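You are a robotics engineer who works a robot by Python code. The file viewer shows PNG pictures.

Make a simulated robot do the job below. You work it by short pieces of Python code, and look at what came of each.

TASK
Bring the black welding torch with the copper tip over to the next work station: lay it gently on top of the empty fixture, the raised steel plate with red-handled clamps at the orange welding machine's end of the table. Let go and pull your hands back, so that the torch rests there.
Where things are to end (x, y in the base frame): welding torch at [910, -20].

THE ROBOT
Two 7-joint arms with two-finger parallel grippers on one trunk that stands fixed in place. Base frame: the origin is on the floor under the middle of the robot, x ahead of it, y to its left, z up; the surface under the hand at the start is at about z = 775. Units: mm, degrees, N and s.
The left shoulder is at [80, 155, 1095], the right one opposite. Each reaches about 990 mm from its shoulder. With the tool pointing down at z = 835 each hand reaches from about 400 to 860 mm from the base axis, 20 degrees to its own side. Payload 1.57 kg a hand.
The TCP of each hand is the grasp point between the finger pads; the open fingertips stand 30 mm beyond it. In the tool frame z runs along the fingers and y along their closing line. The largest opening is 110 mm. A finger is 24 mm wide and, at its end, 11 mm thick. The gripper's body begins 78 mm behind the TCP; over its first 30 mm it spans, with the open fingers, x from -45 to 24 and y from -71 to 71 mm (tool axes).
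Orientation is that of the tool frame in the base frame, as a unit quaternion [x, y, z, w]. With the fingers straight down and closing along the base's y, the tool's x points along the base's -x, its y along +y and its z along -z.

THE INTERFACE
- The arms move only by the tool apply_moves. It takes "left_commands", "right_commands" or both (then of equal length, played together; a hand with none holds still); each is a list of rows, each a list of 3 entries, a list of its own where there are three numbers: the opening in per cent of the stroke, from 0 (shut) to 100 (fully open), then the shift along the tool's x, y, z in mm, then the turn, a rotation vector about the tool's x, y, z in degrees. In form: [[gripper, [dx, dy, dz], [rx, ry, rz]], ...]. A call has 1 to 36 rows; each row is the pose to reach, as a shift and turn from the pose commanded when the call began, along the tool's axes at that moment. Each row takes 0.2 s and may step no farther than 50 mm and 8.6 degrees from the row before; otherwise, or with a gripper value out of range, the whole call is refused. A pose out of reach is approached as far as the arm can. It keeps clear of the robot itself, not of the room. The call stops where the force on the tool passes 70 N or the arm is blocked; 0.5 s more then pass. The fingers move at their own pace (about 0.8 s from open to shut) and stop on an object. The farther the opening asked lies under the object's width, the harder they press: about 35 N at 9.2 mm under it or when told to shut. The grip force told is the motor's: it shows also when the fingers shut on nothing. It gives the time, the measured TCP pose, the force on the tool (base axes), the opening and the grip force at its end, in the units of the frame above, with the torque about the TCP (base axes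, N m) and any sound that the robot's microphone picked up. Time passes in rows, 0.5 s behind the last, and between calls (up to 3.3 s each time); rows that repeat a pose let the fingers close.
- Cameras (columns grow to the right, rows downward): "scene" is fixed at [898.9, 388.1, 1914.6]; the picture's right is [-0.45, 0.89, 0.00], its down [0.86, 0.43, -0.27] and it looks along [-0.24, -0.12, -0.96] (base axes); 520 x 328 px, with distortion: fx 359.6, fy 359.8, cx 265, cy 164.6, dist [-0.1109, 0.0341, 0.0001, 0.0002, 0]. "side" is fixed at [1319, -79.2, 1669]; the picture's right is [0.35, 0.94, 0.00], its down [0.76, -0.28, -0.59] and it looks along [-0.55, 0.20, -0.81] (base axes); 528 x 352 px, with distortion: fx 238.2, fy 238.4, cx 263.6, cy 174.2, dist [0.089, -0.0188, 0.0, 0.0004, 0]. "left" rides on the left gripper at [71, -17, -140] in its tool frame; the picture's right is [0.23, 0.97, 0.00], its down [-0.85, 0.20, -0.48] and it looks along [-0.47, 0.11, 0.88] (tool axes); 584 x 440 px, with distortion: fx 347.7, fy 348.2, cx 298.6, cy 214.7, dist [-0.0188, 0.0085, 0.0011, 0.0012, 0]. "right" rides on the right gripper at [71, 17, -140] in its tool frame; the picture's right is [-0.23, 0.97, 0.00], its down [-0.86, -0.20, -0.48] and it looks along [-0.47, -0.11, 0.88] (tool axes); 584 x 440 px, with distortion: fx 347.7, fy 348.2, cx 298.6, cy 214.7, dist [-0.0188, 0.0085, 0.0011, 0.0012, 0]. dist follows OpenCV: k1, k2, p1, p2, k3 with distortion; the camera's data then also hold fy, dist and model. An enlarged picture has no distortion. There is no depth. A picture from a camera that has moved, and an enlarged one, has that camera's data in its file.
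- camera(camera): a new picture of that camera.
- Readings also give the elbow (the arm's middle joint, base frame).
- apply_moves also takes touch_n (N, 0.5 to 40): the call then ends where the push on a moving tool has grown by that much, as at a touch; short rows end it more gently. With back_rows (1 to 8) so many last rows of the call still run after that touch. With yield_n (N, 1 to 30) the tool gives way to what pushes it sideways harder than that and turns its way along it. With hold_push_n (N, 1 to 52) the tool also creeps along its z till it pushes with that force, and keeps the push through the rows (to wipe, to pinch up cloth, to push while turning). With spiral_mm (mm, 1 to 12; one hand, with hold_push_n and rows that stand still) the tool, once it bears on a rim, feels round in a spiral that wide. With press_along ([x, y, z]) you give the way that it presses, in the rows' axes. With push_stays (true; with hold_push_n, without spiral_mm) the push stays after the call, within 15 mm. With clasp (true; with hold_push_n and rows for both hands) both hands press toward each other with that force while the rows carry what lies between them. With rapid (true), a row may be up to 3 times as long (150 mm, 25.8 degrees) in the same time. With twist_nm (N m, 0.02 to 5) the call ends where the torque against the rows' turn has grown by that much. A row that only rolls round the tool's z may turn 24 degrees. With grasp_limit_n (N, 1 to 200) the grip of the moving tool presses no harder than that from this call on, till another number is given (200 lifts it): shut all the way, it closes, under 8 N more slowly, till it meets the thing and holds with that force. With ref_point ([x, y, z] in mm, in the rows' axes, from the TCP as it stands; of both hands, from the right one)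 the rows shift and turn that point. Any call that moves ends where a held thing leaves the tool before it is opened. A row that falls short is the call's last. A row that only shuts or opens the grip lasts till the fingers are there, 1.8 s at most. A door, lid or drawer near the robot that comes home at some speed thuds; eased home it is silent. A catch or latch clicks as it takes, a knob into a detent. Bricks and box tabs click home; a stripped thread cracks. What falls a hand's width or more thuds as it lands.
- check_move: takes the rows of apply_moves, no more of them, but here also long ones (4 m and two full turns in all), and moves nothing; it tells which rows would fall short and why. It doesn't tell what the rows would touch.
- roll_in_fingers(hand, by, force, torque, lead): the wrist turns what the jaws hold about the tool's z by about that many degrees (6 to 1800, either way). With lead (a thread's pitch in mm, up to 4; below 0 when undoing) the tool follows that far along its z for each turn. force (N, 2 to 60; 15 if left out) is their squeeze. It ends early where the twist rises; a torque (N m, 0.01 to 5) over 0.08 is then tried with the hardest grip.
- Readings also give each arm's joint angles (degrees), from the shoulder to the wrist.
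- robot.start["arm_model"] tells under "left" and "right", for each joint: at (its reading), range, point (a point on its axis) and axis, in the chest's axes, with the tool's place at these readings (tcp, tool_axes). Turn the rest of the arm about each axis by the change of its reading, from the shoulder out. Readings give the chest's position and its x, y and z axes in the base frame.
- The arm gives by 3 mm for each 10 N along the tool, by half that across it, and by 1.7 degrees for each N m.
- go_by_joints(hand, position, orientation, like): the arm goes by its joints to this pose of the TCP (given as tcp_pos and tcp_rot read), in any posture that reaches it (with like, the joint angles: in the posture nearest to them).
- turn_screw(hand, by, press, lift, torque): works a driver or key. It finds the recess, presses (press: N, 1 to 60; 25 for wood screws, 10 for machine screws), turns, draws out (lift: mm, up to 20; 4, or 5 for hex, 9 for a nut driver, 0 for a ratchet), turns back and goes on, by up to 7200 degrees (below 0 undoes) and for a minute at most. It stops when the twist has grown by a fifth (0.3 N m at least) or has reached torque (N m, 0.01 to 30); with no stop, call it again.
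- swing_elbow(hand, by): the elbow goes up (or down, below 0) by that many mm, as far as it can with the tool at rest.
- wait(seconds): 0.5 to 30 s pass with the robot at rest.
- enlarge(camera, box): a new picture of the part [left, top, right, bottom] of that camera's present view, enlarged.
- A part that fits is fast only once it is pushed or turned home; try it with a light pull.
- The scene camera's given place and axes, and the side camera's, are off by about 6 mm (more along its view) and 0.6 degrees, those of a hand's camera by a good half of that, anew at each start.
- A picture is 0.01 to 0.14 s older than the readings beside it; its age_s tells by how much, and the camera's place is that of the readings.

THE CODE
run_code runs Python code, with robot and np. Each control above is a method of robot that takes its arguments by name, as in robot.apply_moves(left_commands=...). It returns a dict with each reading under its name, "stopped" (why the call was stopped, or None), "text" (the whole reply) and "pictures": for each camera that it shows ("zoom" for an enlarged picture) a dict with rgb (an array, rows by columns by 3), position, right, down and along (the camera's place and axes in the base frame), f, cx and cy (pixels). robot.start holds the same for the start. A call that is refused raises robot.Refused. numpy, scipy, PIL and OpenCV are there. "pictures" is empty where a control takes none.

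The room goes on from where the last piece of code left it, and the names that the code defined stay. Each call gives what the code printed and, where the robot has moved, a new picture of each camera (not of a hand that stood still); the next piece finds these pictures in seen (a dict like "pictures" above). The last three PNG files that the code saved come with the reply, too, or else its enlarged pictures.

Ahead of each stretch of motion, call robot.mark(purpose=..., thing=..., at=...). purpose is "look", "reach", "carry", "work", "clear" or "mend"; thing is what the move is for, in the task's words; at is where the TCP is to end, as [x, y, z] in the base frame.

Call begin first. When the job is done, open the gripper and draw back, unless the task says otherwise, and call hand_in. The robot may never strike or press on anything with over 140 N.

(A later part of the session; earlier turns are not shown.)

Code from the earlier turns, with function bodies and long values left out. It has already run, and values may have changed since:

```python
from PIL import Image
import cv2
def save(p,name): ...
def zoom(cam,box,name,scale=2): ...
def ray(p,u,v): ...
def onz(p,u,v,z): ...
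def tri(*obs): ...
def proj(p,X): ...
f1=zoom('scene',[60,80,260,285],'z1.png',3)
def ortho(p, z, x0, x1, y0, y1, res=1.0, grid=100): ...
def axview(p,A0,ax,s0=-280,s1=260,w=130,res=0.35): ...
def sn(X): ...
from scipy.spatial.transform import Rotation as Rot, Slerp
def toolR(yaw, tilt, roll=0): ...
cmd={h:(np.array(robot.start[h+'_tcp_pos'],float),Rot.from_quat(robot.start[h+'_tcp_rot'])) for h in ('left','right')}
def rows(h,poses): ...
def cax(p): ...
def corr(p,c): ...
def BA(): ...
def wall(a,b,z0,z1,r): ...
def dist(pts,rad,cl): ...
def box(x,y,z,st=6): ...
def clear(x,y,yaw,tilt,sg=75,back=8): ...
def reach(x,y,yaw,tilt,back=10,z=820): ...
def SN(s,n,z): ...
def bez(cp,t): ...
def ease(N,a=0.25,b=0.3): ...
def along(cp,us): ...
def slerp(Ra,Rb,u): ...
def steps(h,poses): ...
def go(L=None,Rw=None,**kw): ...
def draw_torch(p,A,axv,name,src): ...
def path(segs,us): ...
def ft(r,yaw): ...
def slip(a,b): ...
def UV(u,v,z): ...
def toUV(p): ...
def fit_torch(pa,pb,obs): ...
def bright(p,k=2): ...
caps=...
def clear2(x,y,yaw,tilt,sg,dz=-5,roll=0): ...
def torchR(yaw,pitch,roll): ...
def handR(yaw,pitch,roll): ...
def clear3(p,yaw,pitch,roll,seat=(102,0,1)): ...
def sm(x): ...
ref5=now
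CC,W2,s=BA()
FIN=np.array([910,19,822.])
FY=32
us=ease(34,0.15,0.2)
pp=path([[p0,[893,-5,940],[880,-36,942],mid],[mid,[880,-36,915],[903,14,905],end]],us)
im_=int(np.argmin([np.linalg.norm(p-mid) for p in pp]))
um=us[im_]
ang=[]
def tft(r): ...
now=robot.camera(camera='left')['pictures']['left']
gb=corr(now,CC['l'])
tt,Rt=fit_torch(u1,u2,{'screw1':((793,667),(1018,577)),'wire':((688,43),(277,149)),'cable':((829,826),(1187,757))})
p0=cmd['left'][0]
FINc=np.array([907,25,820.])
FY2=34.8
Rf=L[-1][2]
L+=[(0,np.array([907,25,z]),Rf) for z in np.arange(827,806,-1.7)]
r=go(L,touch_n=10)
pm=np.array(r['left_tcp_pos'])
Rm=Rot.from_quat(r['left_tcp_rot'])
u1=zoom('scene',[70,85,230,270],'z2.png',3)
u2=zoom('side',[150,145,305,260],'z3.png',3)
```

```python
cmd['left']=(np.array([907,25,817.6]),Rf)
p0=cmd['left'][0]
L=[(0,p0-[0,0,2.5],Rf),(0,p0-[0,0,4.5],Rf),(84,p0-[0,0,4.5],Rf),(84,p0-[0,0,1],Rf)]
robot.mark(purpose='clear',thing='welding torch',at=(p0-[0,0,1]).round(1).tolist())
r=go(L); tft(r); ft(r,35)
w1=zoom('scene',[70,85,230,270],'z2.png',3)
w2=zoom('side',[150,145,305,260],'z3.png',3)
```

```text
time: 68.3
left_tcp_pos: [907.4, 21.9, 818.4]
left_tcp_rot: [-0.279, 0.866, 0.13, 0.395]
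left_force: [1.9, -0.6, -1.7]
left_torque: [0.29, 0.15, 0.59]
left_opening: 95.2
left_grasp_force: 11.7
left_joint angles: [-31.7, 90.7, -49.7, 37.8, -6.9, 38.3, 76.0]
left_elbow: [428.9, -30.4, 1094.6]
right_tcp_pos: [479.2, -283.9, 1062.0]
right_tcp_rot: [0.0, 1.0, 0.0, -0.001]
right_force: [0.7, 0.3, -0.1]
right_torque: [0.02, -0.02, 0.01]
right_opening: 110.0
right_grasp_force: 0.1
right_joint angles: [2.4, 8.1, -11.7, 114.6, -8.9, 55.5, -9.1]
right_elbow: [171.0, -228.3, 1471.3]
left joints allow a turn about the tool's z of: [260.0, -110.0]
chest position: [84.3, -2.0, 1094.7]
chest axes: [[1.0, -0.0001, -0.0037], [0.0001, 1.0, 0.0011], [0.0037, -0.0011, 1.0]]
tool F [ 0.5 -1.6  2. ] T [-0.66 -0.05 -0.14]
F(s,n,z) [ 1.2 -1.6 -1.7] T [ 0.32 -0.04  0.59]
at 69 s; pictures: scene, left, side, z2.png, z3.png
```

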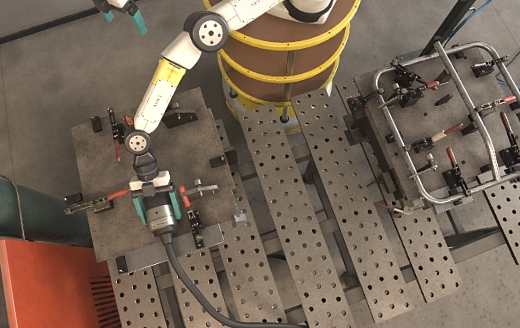

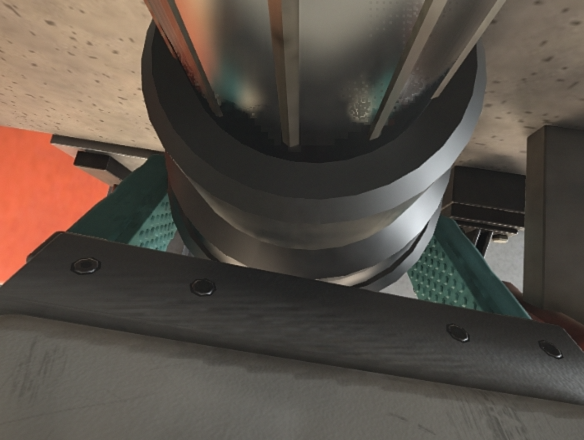

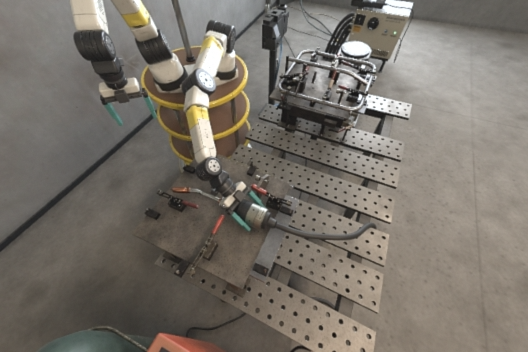

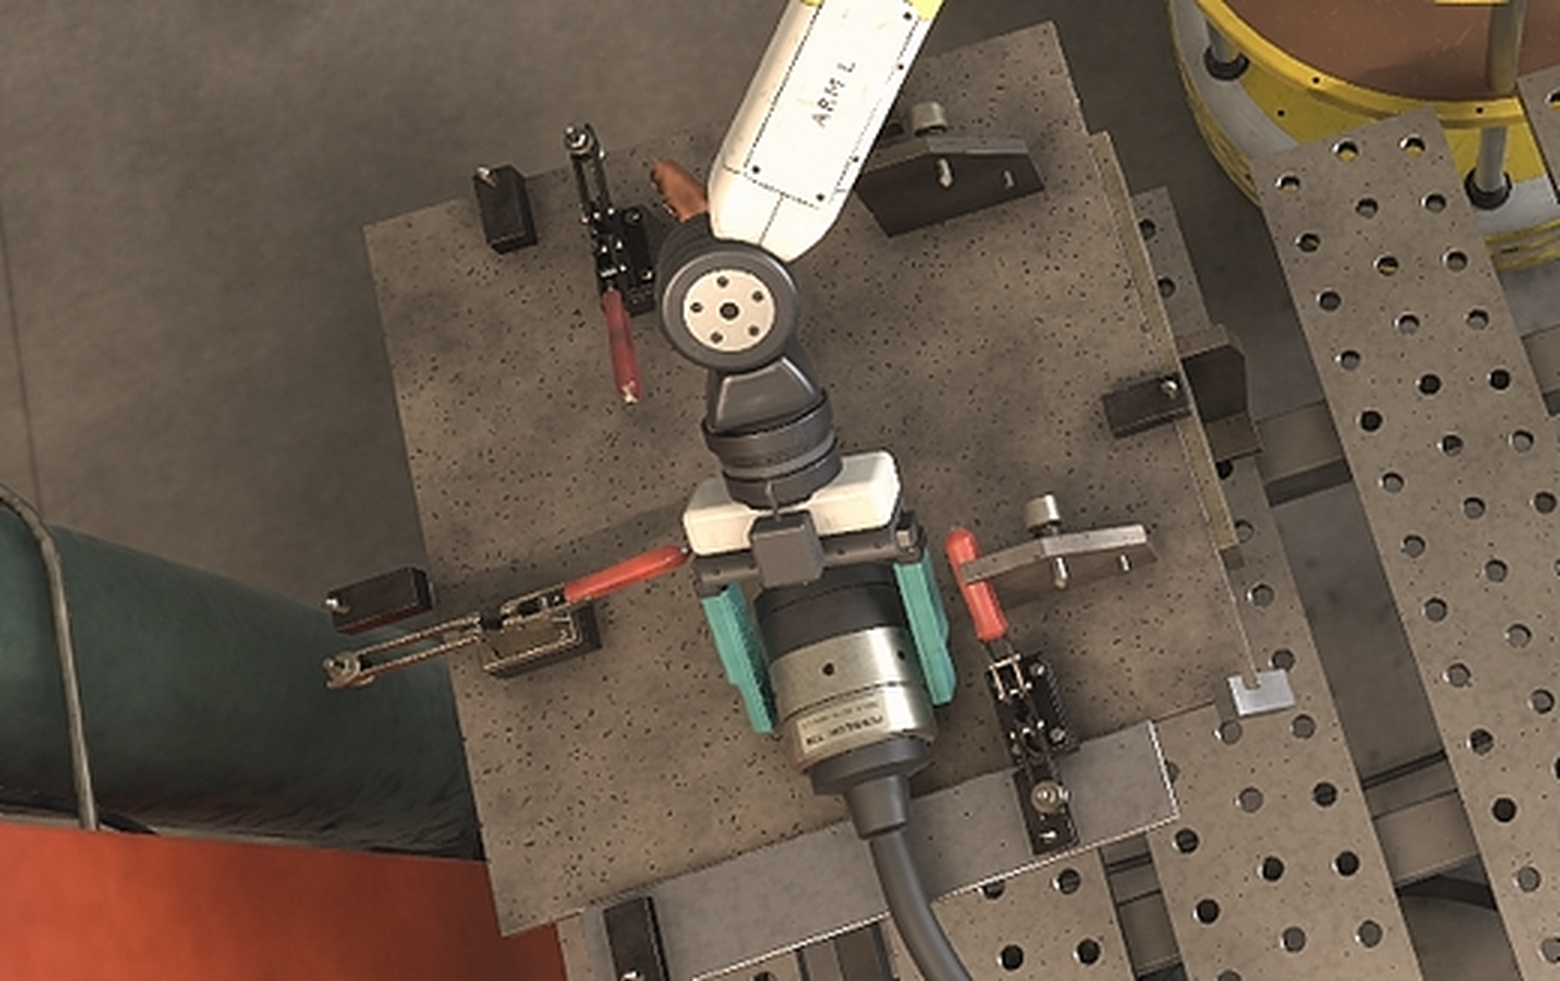

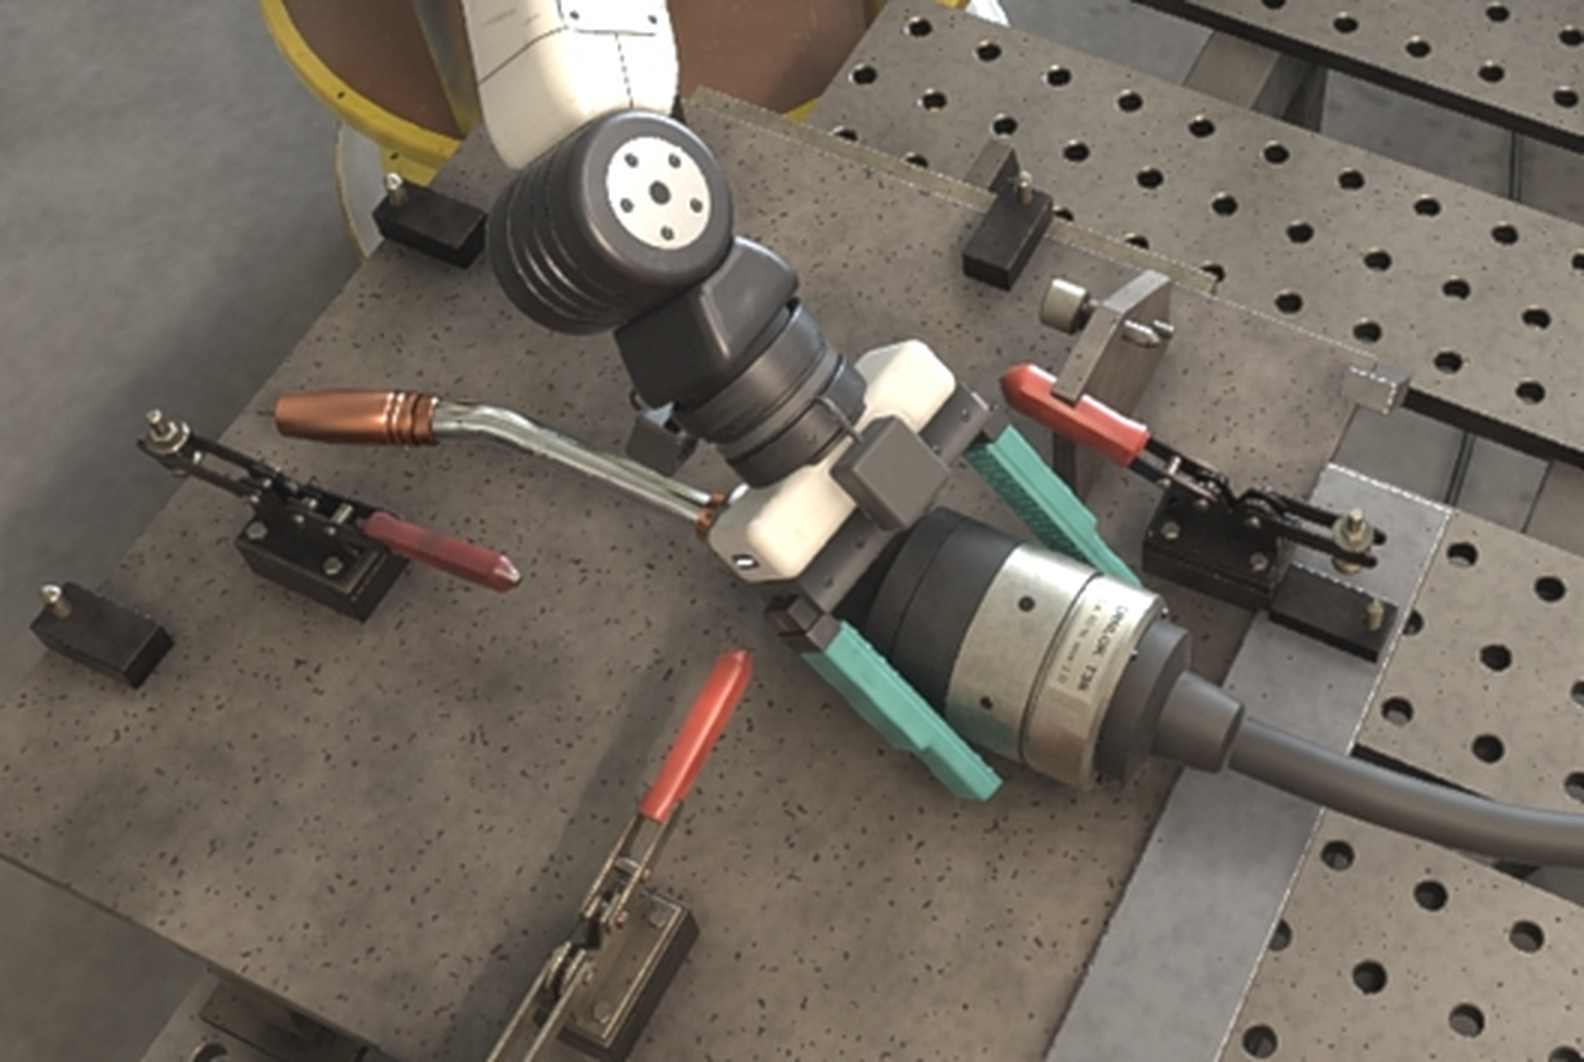

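```python
r=robot.wait(seconds=0.5);print(r['text'][:330]);tft(r);ft(r,35)
pm=np.array(r['left_tcp_pos']);Rm=Rot.from_quat(r['left_tcp_rot'])
tt,Rt=fit_torch(w1,w2,{'screw1':((828,668),(1026,603)),'wire':((650,150),(257,412)),'cable':((882,829),(1234,738))})
print('TCP in torch',Rt.inv().apply(pm-tt).round(1))
for k in ['clampA tip','clampA hstart','clampA spindle','clampB tip','clampC tip','br2 top']: print(k,Rt.inv().apply(W2[k]-tt).round(0))
a=zoom('side',[150,178,205,218],'z1.png',2)
b=zoom('scene',[95,100,155,165],'z2.png',2)
h2=zoom('side',[150,150,420,320],'z3.png',2)
```

```text
time: 69.5
left_tcp_pos: [907.3, 22.0, 818.4]
left_tcp_rot: [-0.279, 0.865, 0.13, 0.395]
left_force: [2.6, -1.6, -0.4]
left_mean force: [2.13, -0.98, 0.05]
left_torque: [0.26, 0.14, 0.59]
left_opening: 94.9
left_grasp_force: 11.2
left_joint angles: [-31.6, 90.7, -49.6, 37.5, -6.8, 38.5, 75.9]
left_elbow: [428.1, -28.1, 1092.9]
r
tool F [-0.5 -2.8  1.1] T [-0.64 -0.04 -0.16]
F(s,n,z) [ 1.2 -2.8 -0.4] T [ 0.29 -0.03  0.59]
screw1 [909.7  27.2 863.2] [0.8, 0.8]
wire [ 674.9 -262.4  822.2] [2.2, 2.2]
cable [977.1  91.4 824.2] [1.8, 1.8]
yaw,pitch,roll [44.9 -0.7 -4.7] origin [834.  -51.8 821.5] res [3.2 0.5 2.6]
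TCP in torch [104.    0.8  -4.3]
clampA tip [-88. -76.  33.]
clampA hstart [-161.  -75.   23.]
clampA spindle [-271.  -74.   34.]
clampB tip [ 15. -64.  32.]
clampC tip [56. 90. 54.]
br2 top [87. 86. 58.]
at 70 s; pictures: scene, side, z1.png, z2.png, z3.png
```

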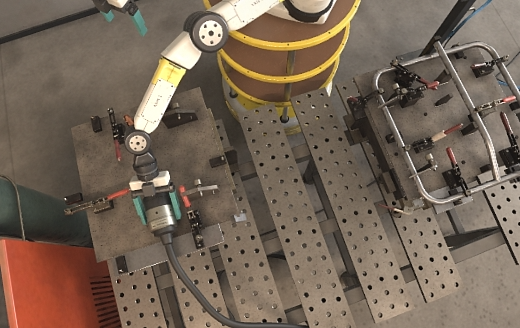

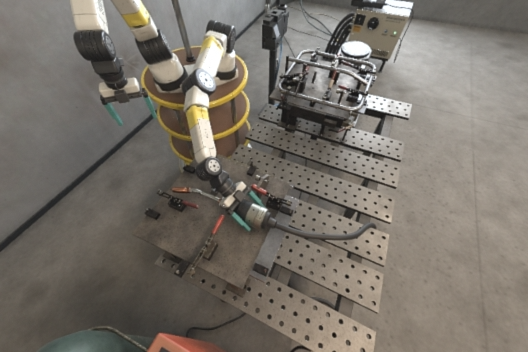

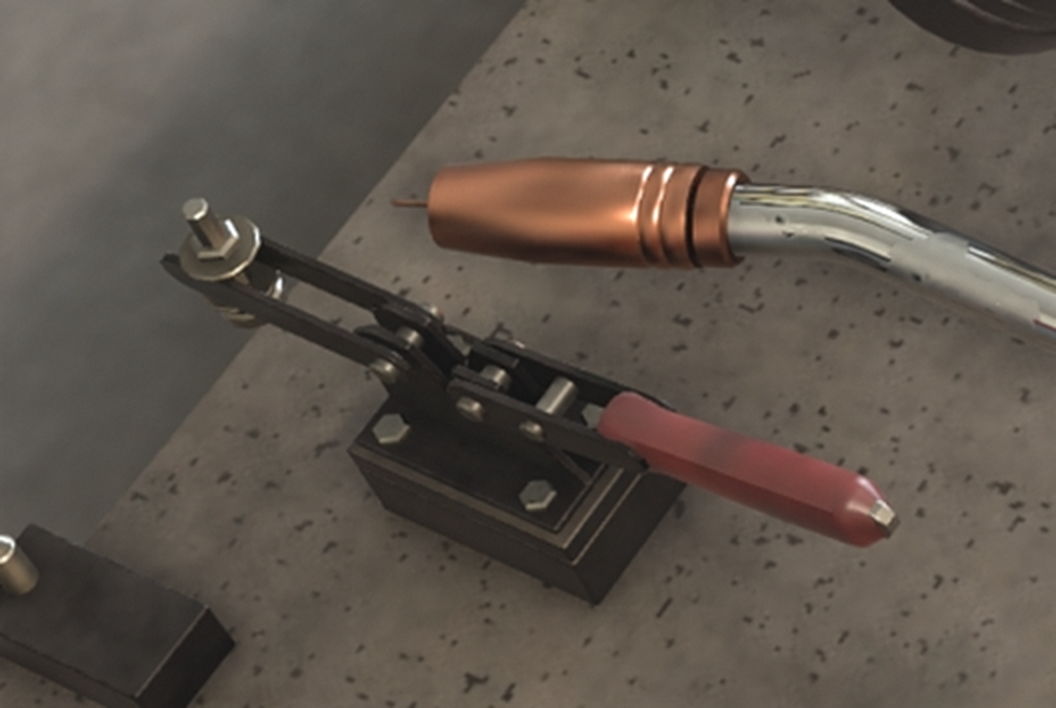

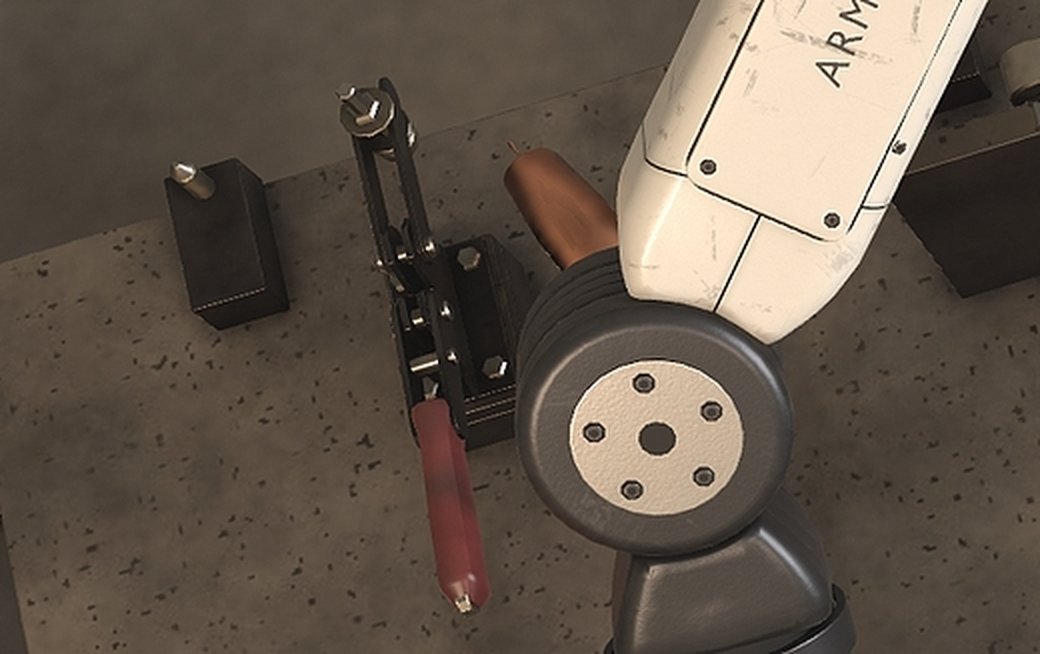

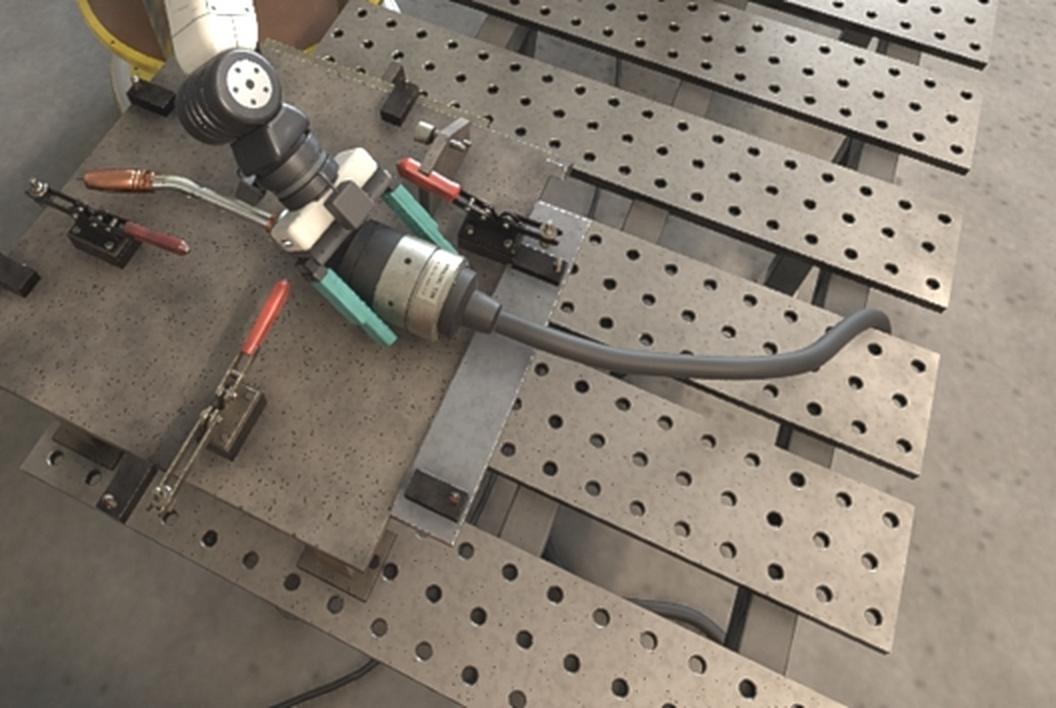

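```python
def GRo(w):
    h=w/2
    return np.vstack([box((-12,12),(h,h+11),(-8,30),4),box((-12,12),(-h-11,-h),(-8,30),4),box((-13,13),(h,h+16),(-92,-8),4),box((-13,13),(-h-16,-h),(-92,-8),4),box((-21,21),(-62,62),(-104,-78),4),box((-23,23),(-66,66),(-138,-104),4)])
p0=cmd['left'][0]
L=[]
for g,dz,dy in [(87,0.5,0),(87,2,0.5),(90,4,1),(90,6,1.5),(93,8,2),(93,10,2),(96,11.5,2),(96,12,2),(96,12,2)]:
    L.append((g,p0+[-dy*0.7,dy,dz],Rf))
off=np.array([0.3,-3,1.5])
for g,p,R in L[::2]: print(g,{k:round(dist(Rm.apply(GRo(g*1.1))+p+off,0,caps[k])) for k in ('B','C','br2')})
robot.mark(purpose='clear',thing='welding torch',at=L[-1][1].round(1).tolist())
r=go(L); tft(r); ft(r,35)
w1=zoom('scene',[70,85,230,270],'z2.png',3)
w2=zoom('side',[150,145,305,260],'z3.png',3)
```

```text
87 {'B': 10, 'C': 13, 'br2': 20}
90 {'B': 11, 'C': 10, 'br2': 18}
93 {'B': 12, 'C': 7, 'br2': 15}
96 {'B': 13, 'C': 5, 'br2': 13}
96 {'B': 13, 'C': 5, 'br2': 13}
time: 71.7
left_tcp_pos: [905.6, 23.6, 828.8]
left_tcp_rot: [-0.276, 0.868, 0.124, 0.394]
left_force: [-4.6, 3.3, -1.0]
left_torque: [-0.06, 0.11, 0.29]
left_opening: 106.2
left_grasp_force: 2.4
left_joint angles: [-32.7, 88.5, -49.1, 41.5, -6.8, 36.0, 74.8]
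left_elbow: [426.1, -32.3, 1110.5]
right_tcp_pos: [478.8, -283.6, 1062.2]
right_tcp_rot: [0.0, 1.0, 0.0, -0.001]
right_force: [-0.8, -0.1, 0.3]
right_torque: [0.04, 0.03, 0.04]
right_opening: 110.0
right_grasp_force: 0.0
right_joint angles: [2.4, 8.1, -11.7, 114.6, -8.9, 55.5, -9.1]
right_elbow: [171.0, -228.3, 1471.3]
left joints allow a turn about the tool's z of: [260.0, -110.0]
chest position: [83.9, -1.7, 1094.7]
chest axes: [[1.0, 0.0001, -0.0034], [0.0, 1.0, 0.0009], [0.0034, -0.0009, 1.0]]
tool F [ 2.   5.4 -0.7] T [-0.23  0.12 -0.18]
F(s,n,z) [-1.9  5.3 -1. ] T [0.01 0.12 0.29]
at 72 s; pictures: scene, left, side, z2.png, z3.png
```

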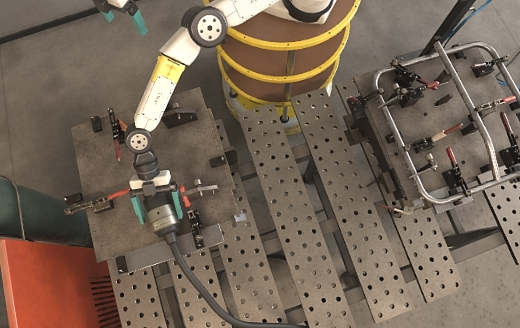

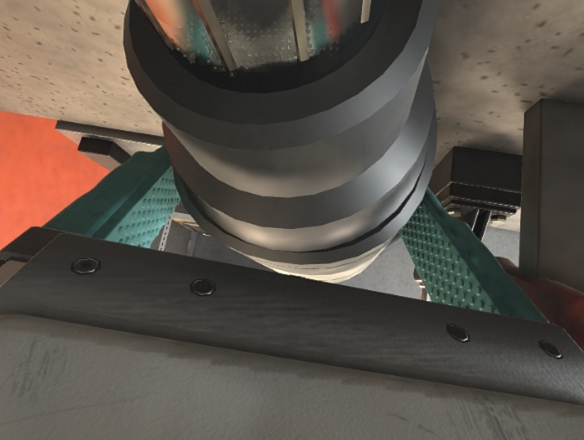

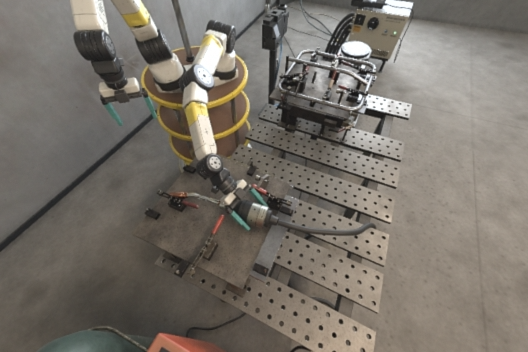

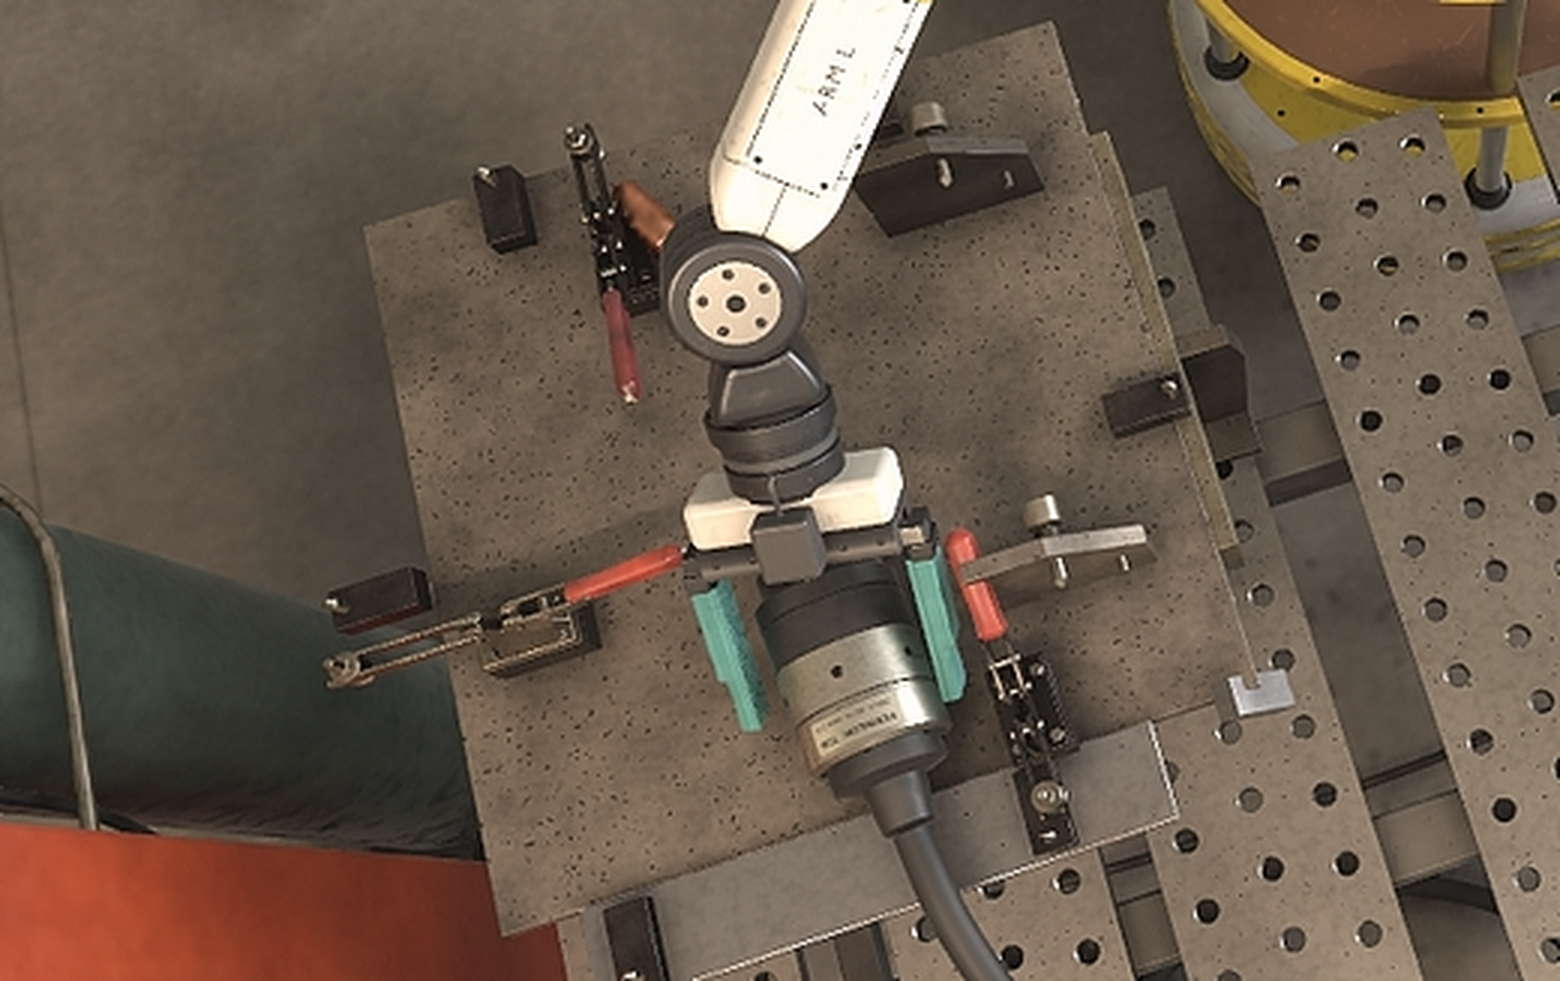

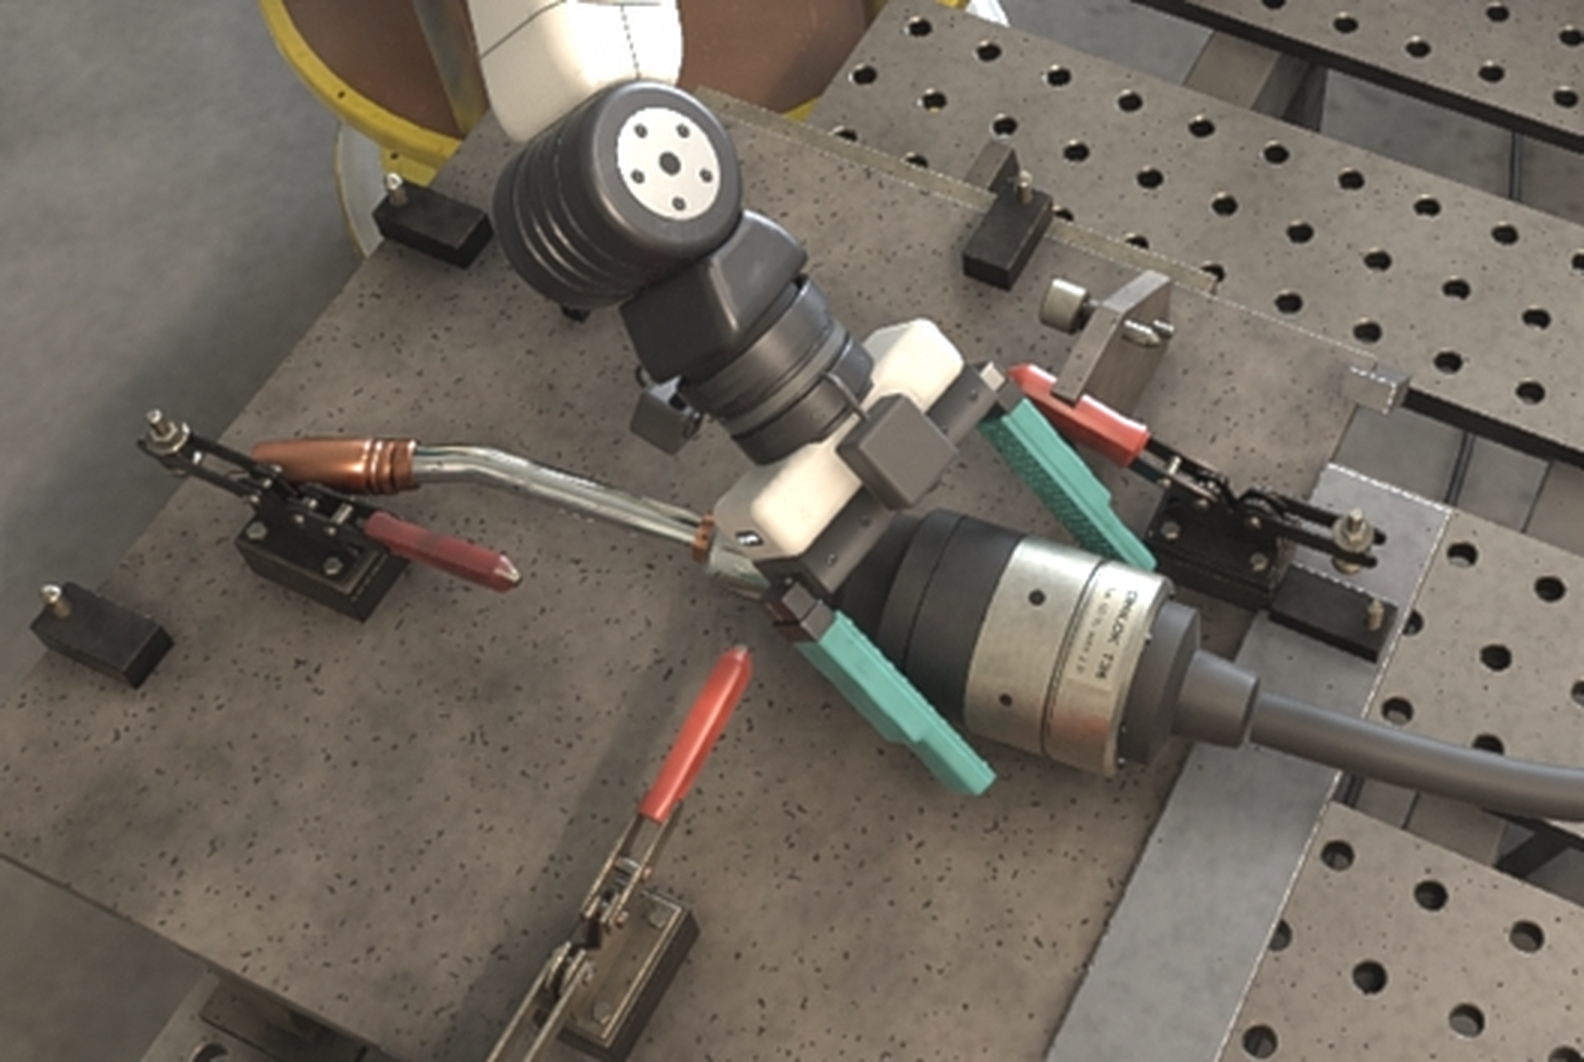

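```python
tt,Rt=fit_torch(w1,w2,{'screw1':((837,671),(1037,597)),'wire':((614,175),(238,455)),'cable':((906,826),(1253,707))})
for s_ in (52,75,102): print(s_,(tt+Rt.apply([s_,0,0])).round(0))
pm=np.array(r['left_tcp_pos']);Rm=Rot.from_quat(r['left_tcp_rot'])
p0=cmd['left'][0];off=pm-p0
hd=np.array([np.cos(np.radians(35)),np.sin(np.radians(35)),0])
d=-10*hd+[0,0,26]
L=[(96 if u<0.4 else 100,p0+d*u,Rf) for u in ease(9,0.3,0.3)]
for g,p,R in L[::2]: print(g,{k:round(dist(Rm.apply(GRo(g*1.1))+p+off,0,caps[k])) for k in ('B','C','br2')})
robot.mark(purpose='clear',thing='welding torch',at=L[-1][1].round(1).tolist())
r=go(L); tft(r); ft(r,35)
x1=zoom('scene',[70,85,230,270],'z2.png',3)
x2=zoom('side',[150,145,305,260],'z3.png',3)
```

```text
screw1 [908.7  32.5 862.9] [0.5, 0.5]
wire [ 700.4 -271.1  828.2] [1.1, 1.1]
cable [968.9 103.5 827.5] [1.3, 1.3]
yaw,pitch,roll [49.7 -0.1 -3.2] origin [839.4 -50.4 825. ] res [5.6 3.  5. ]
52 [873. -11. 825.]
75 [888.   7. 825.]
102 [905.  27. 825.]
96 {'B': 13, 'C': 4, 'br2': 13}
96 {'B': 16, 'C': 4, 'br2': 13}
100 {'B': 18, 'C': 2, 'br2': 10}
100 {'B': 21, 'C': 3, 'br2': 10}
100 {'B': 22, 'C': 4, 'br2': 10}
time: 74.7
left_tcp_pos: [896.7, 21.2, 854.7]
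left_tcp_rot: [-0.271, 0.869, 0.121, 0.395]
left_force: [0.1, 0.2, -0.7]
left_torque: [0.0, -0.01, -0.01]
left_opening: 109.9
left_grasp_force: 0.1
left_joint angles: [-35.6, 84.4, -48.9, 48.4, -7.1, 33.5, 73.5]
left_elbow: [416.4, -45.1, 1143.9]
right_tcp_pos: [478.9, -283.8, 1062.1]
right_tcp_rot: [0.0, 1.0, 0.0, -0.001]
right_force: [0.5, 0.6, -0.5]
right_torque: [-0.01, -0.01, -0.03]
right_opening: 110.0
right_grasp_force: 0.1
right_joint angles: [2.4, 8.0, -11.7, 114.6, -8.9, 55.5, -9.1]
right_elbow: [171.0, -228.3, 1471.3]
left joints allow a turn about the tool's z of: [270.0, -120.0]
chest position: [84.1, -2.0, 1094.7]
chest axes: [[1.0, 0.0, -0.0036], [0.0, 1.0, 0.0011], [0.0036, -0.0011, 1.0]]
tool F [0.4 0.1 0.6] T [ 0.01 -0.01  0.  ]
F(s,n,z) [ 0.2  0.1 -0.7] T [-0.01 -0.01 -0.01]
at 75 s; pictures: scene, left, side, z2.png, z3.png
```

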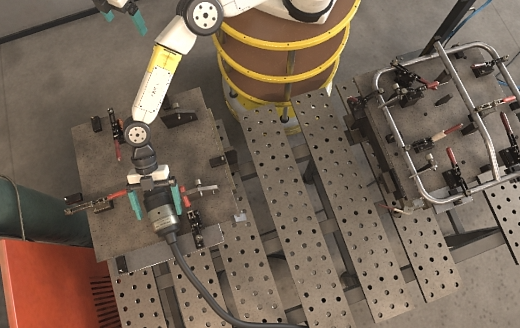

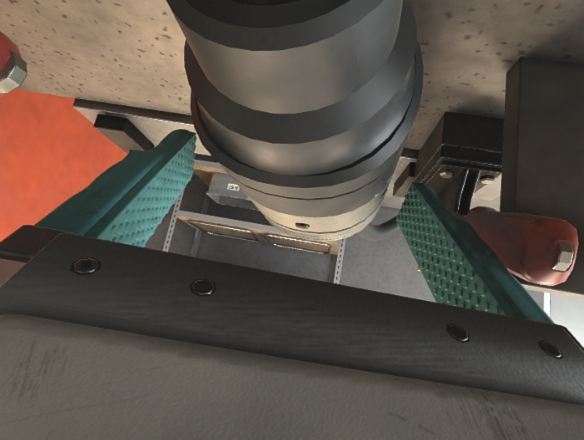

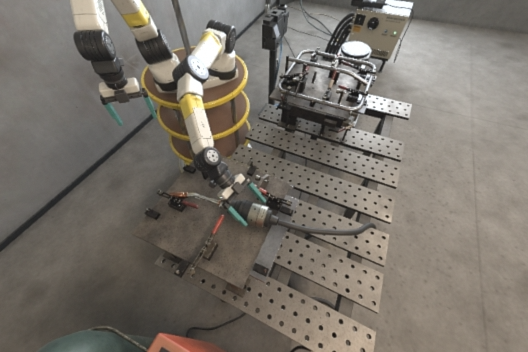

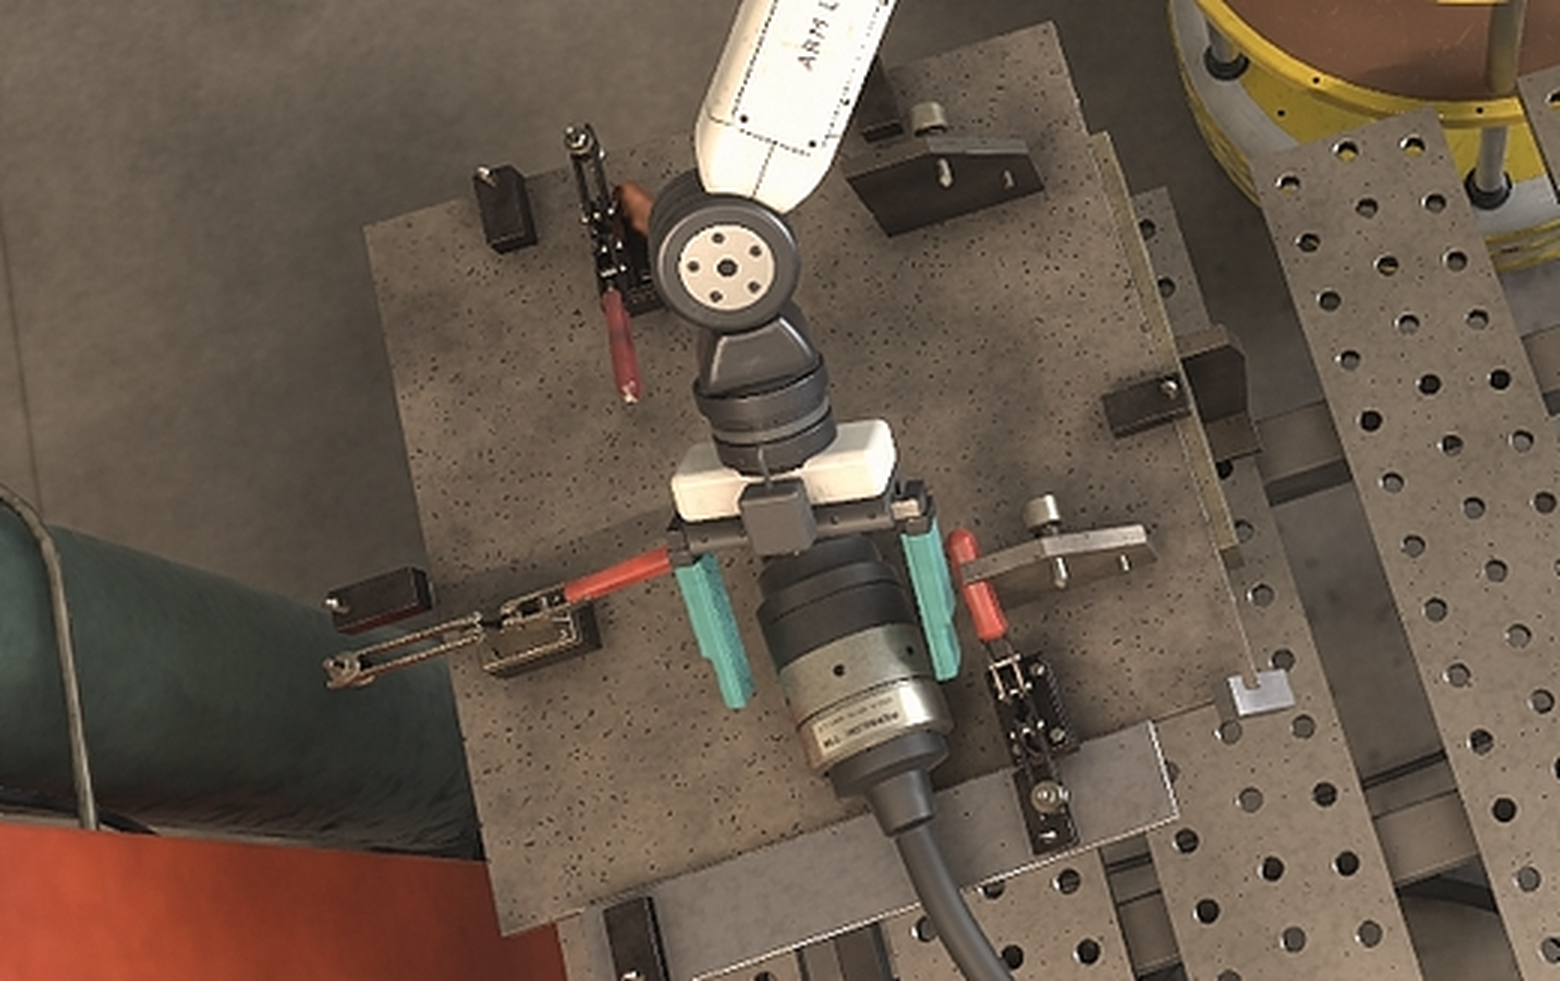

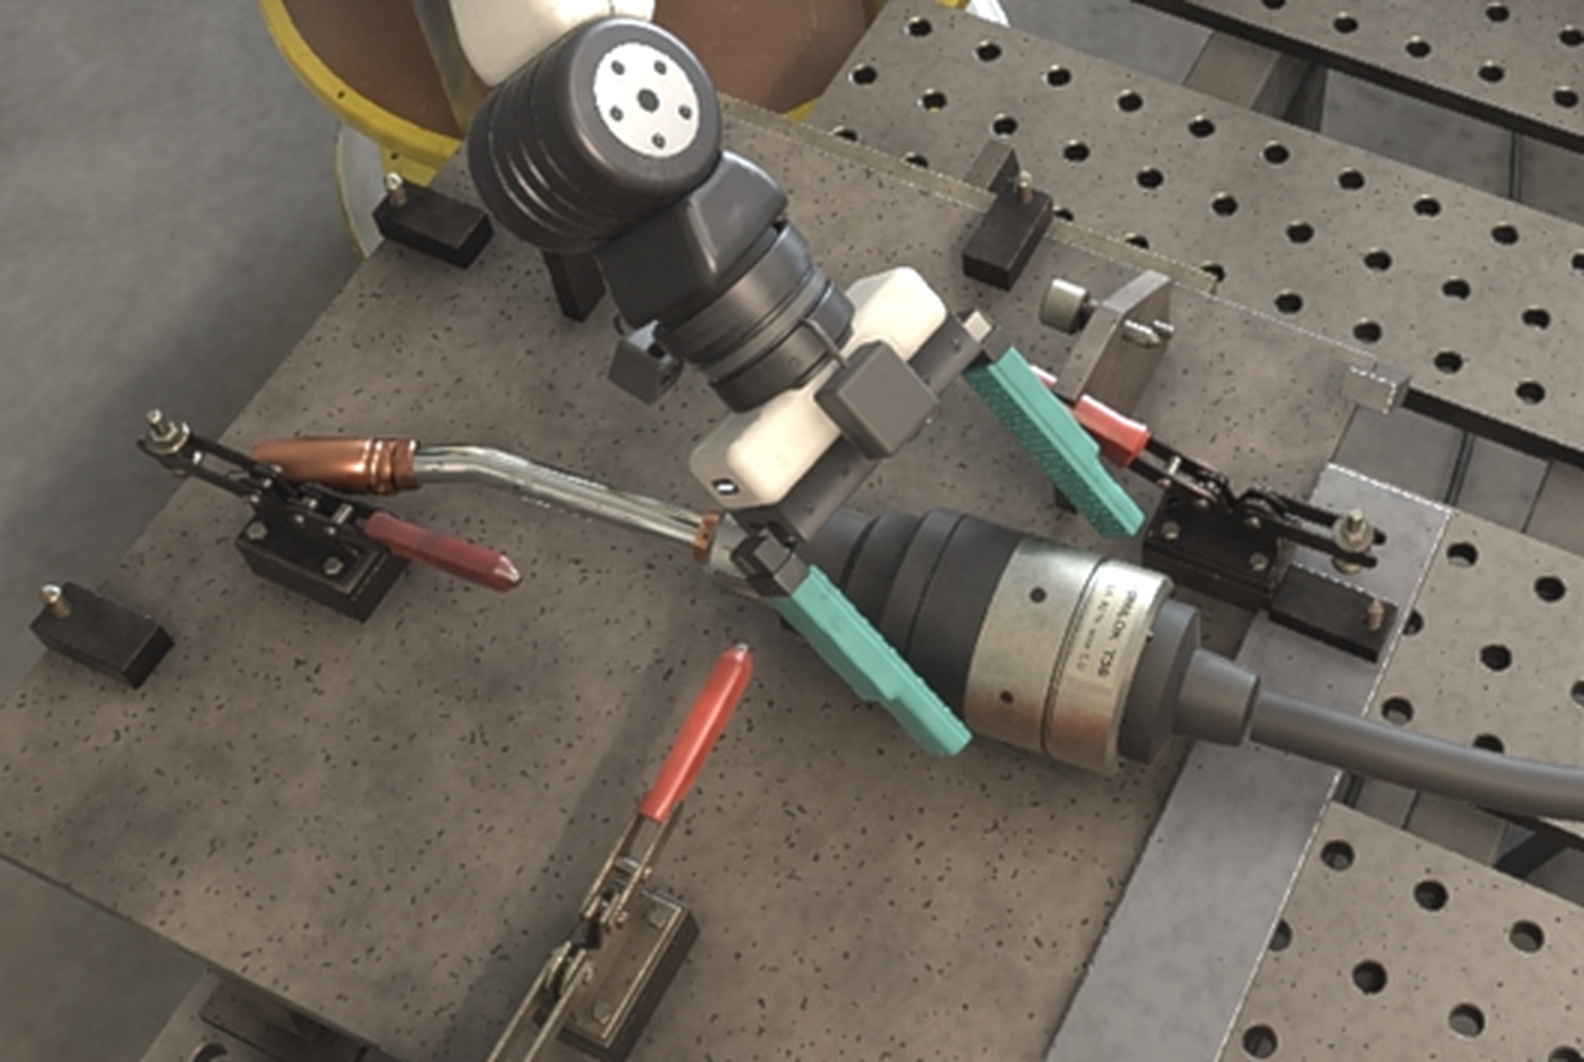

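```python
p0=cmd['left'][0]
end=np.array([750,90,1040.])
us=ease(14,0.35,0.3)
pp=along([p0,p0+[4,-7,70],p0+[-20,-10,165],end],us)
Re=toolR(25,30)
L=[(100,p,slerp(Rf,Re,sm((u-0.15)/0.85))) for p,u in zip(pp,us)]
print(steps('left',L))
for g,p,R in L[:7]: print(p.round(),{k:round(dist(R.apply(GRo(110))+p,0,caps[k])) for k in ('B','C','br2')})
c=robot.check_move(left_commands=rows('left',L));print(c['text'])
if c['text'].startswith('every row'):
    robot.mark(purpose='clear',thing='welding torch',at=end.tolist())
    r=go(L)
    y2=zoom('side',[150,145,305,260],'z1.png',3)
    robot.wait(seconds=3)
    x1=zoom('scene',[70,85,230,270],'z2.png',3)
    x2=zoom('side',[150,145,305,260],'z3.png',3)
    A_=np.asarray(y2['rgb']).astype(np.float32).mean(2)[165:265,270:430];B_=np.asarray(x2['rgb']).astype(np.float32).mean(2)[165:265,270:430]
    print('shift px',cv2.phaseCorrelate(A_,B_))
```

```text
(np.float64(29.5), np.float64(3.9))
[898.  21. 858.] {'B': 26, 'C': 3, 'br2': 8}
[898.  20. 867.] {'B': 32, 'C': 7, 'br2': 9}
[897.  19. 882.] {'B': 42, 'C': 15, 'br2': 15}
[895.  18. 903.] {'B': 56, 'C': 25, 'br2': 27}
[889.  18. 929.] {'B': 73, 'C': 42, 'br2': 43}
[878.  22. 956.] {'B': 90, 'C': 61, 'br2': 58}
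[863.  28. 981.] {'B': 106, 'C': 80, 'br2': 77}
every row is in reach
time: 77.8
left_tcp_pos: [748.1, 88.8, 1040.2]
left_tcp_rot: [-0.21, 0.943, 0.054, 0.253]
left_force: [0.3, 0.0, 0.1]
left_torque: [0.0, -0.03, 0.01]
left_opening: 109.9
left_grasp_force: 0.0
left_joint angles: [-36.9, 40.2, -35.1, 87.7, -7.6, 34.4, 41.6]
left_elbow: [314.8, 52.5, 1396.6]
right_tcp_pos: [478.9, -283.4, 1062.2]
right_tcp_rot: [0.0, 1.0, 0.0, -0.001]
right_force: [1.1, 0.0, 1.0]
right_torque: [0.0, 0.0, -0.03]
right_opening: 110.0
right_grasp_force: 0.0
right_joint angles: [2.4, 8.1, -11.7, 114.6, -8.9, 55.5, -9.1]
right_elbow: [171.0, -228.3, 1471.3]
left joints allow a turn about the tool's z of: [250.0, -180.0]
chest position: [84.2, -2.0, 1093.6]
chest axes: [[1.0, 0.0, -0.0031], [0.0, 1.0, 0.0007], [0.0031, -0.0007, 1.0]]
shift px ((-0.004416532295593356, 0.026560068640620216), 0.9940519642829895)
at 81 s; pictures: scene, left, side, z1.png, z2.png, z3.png
```

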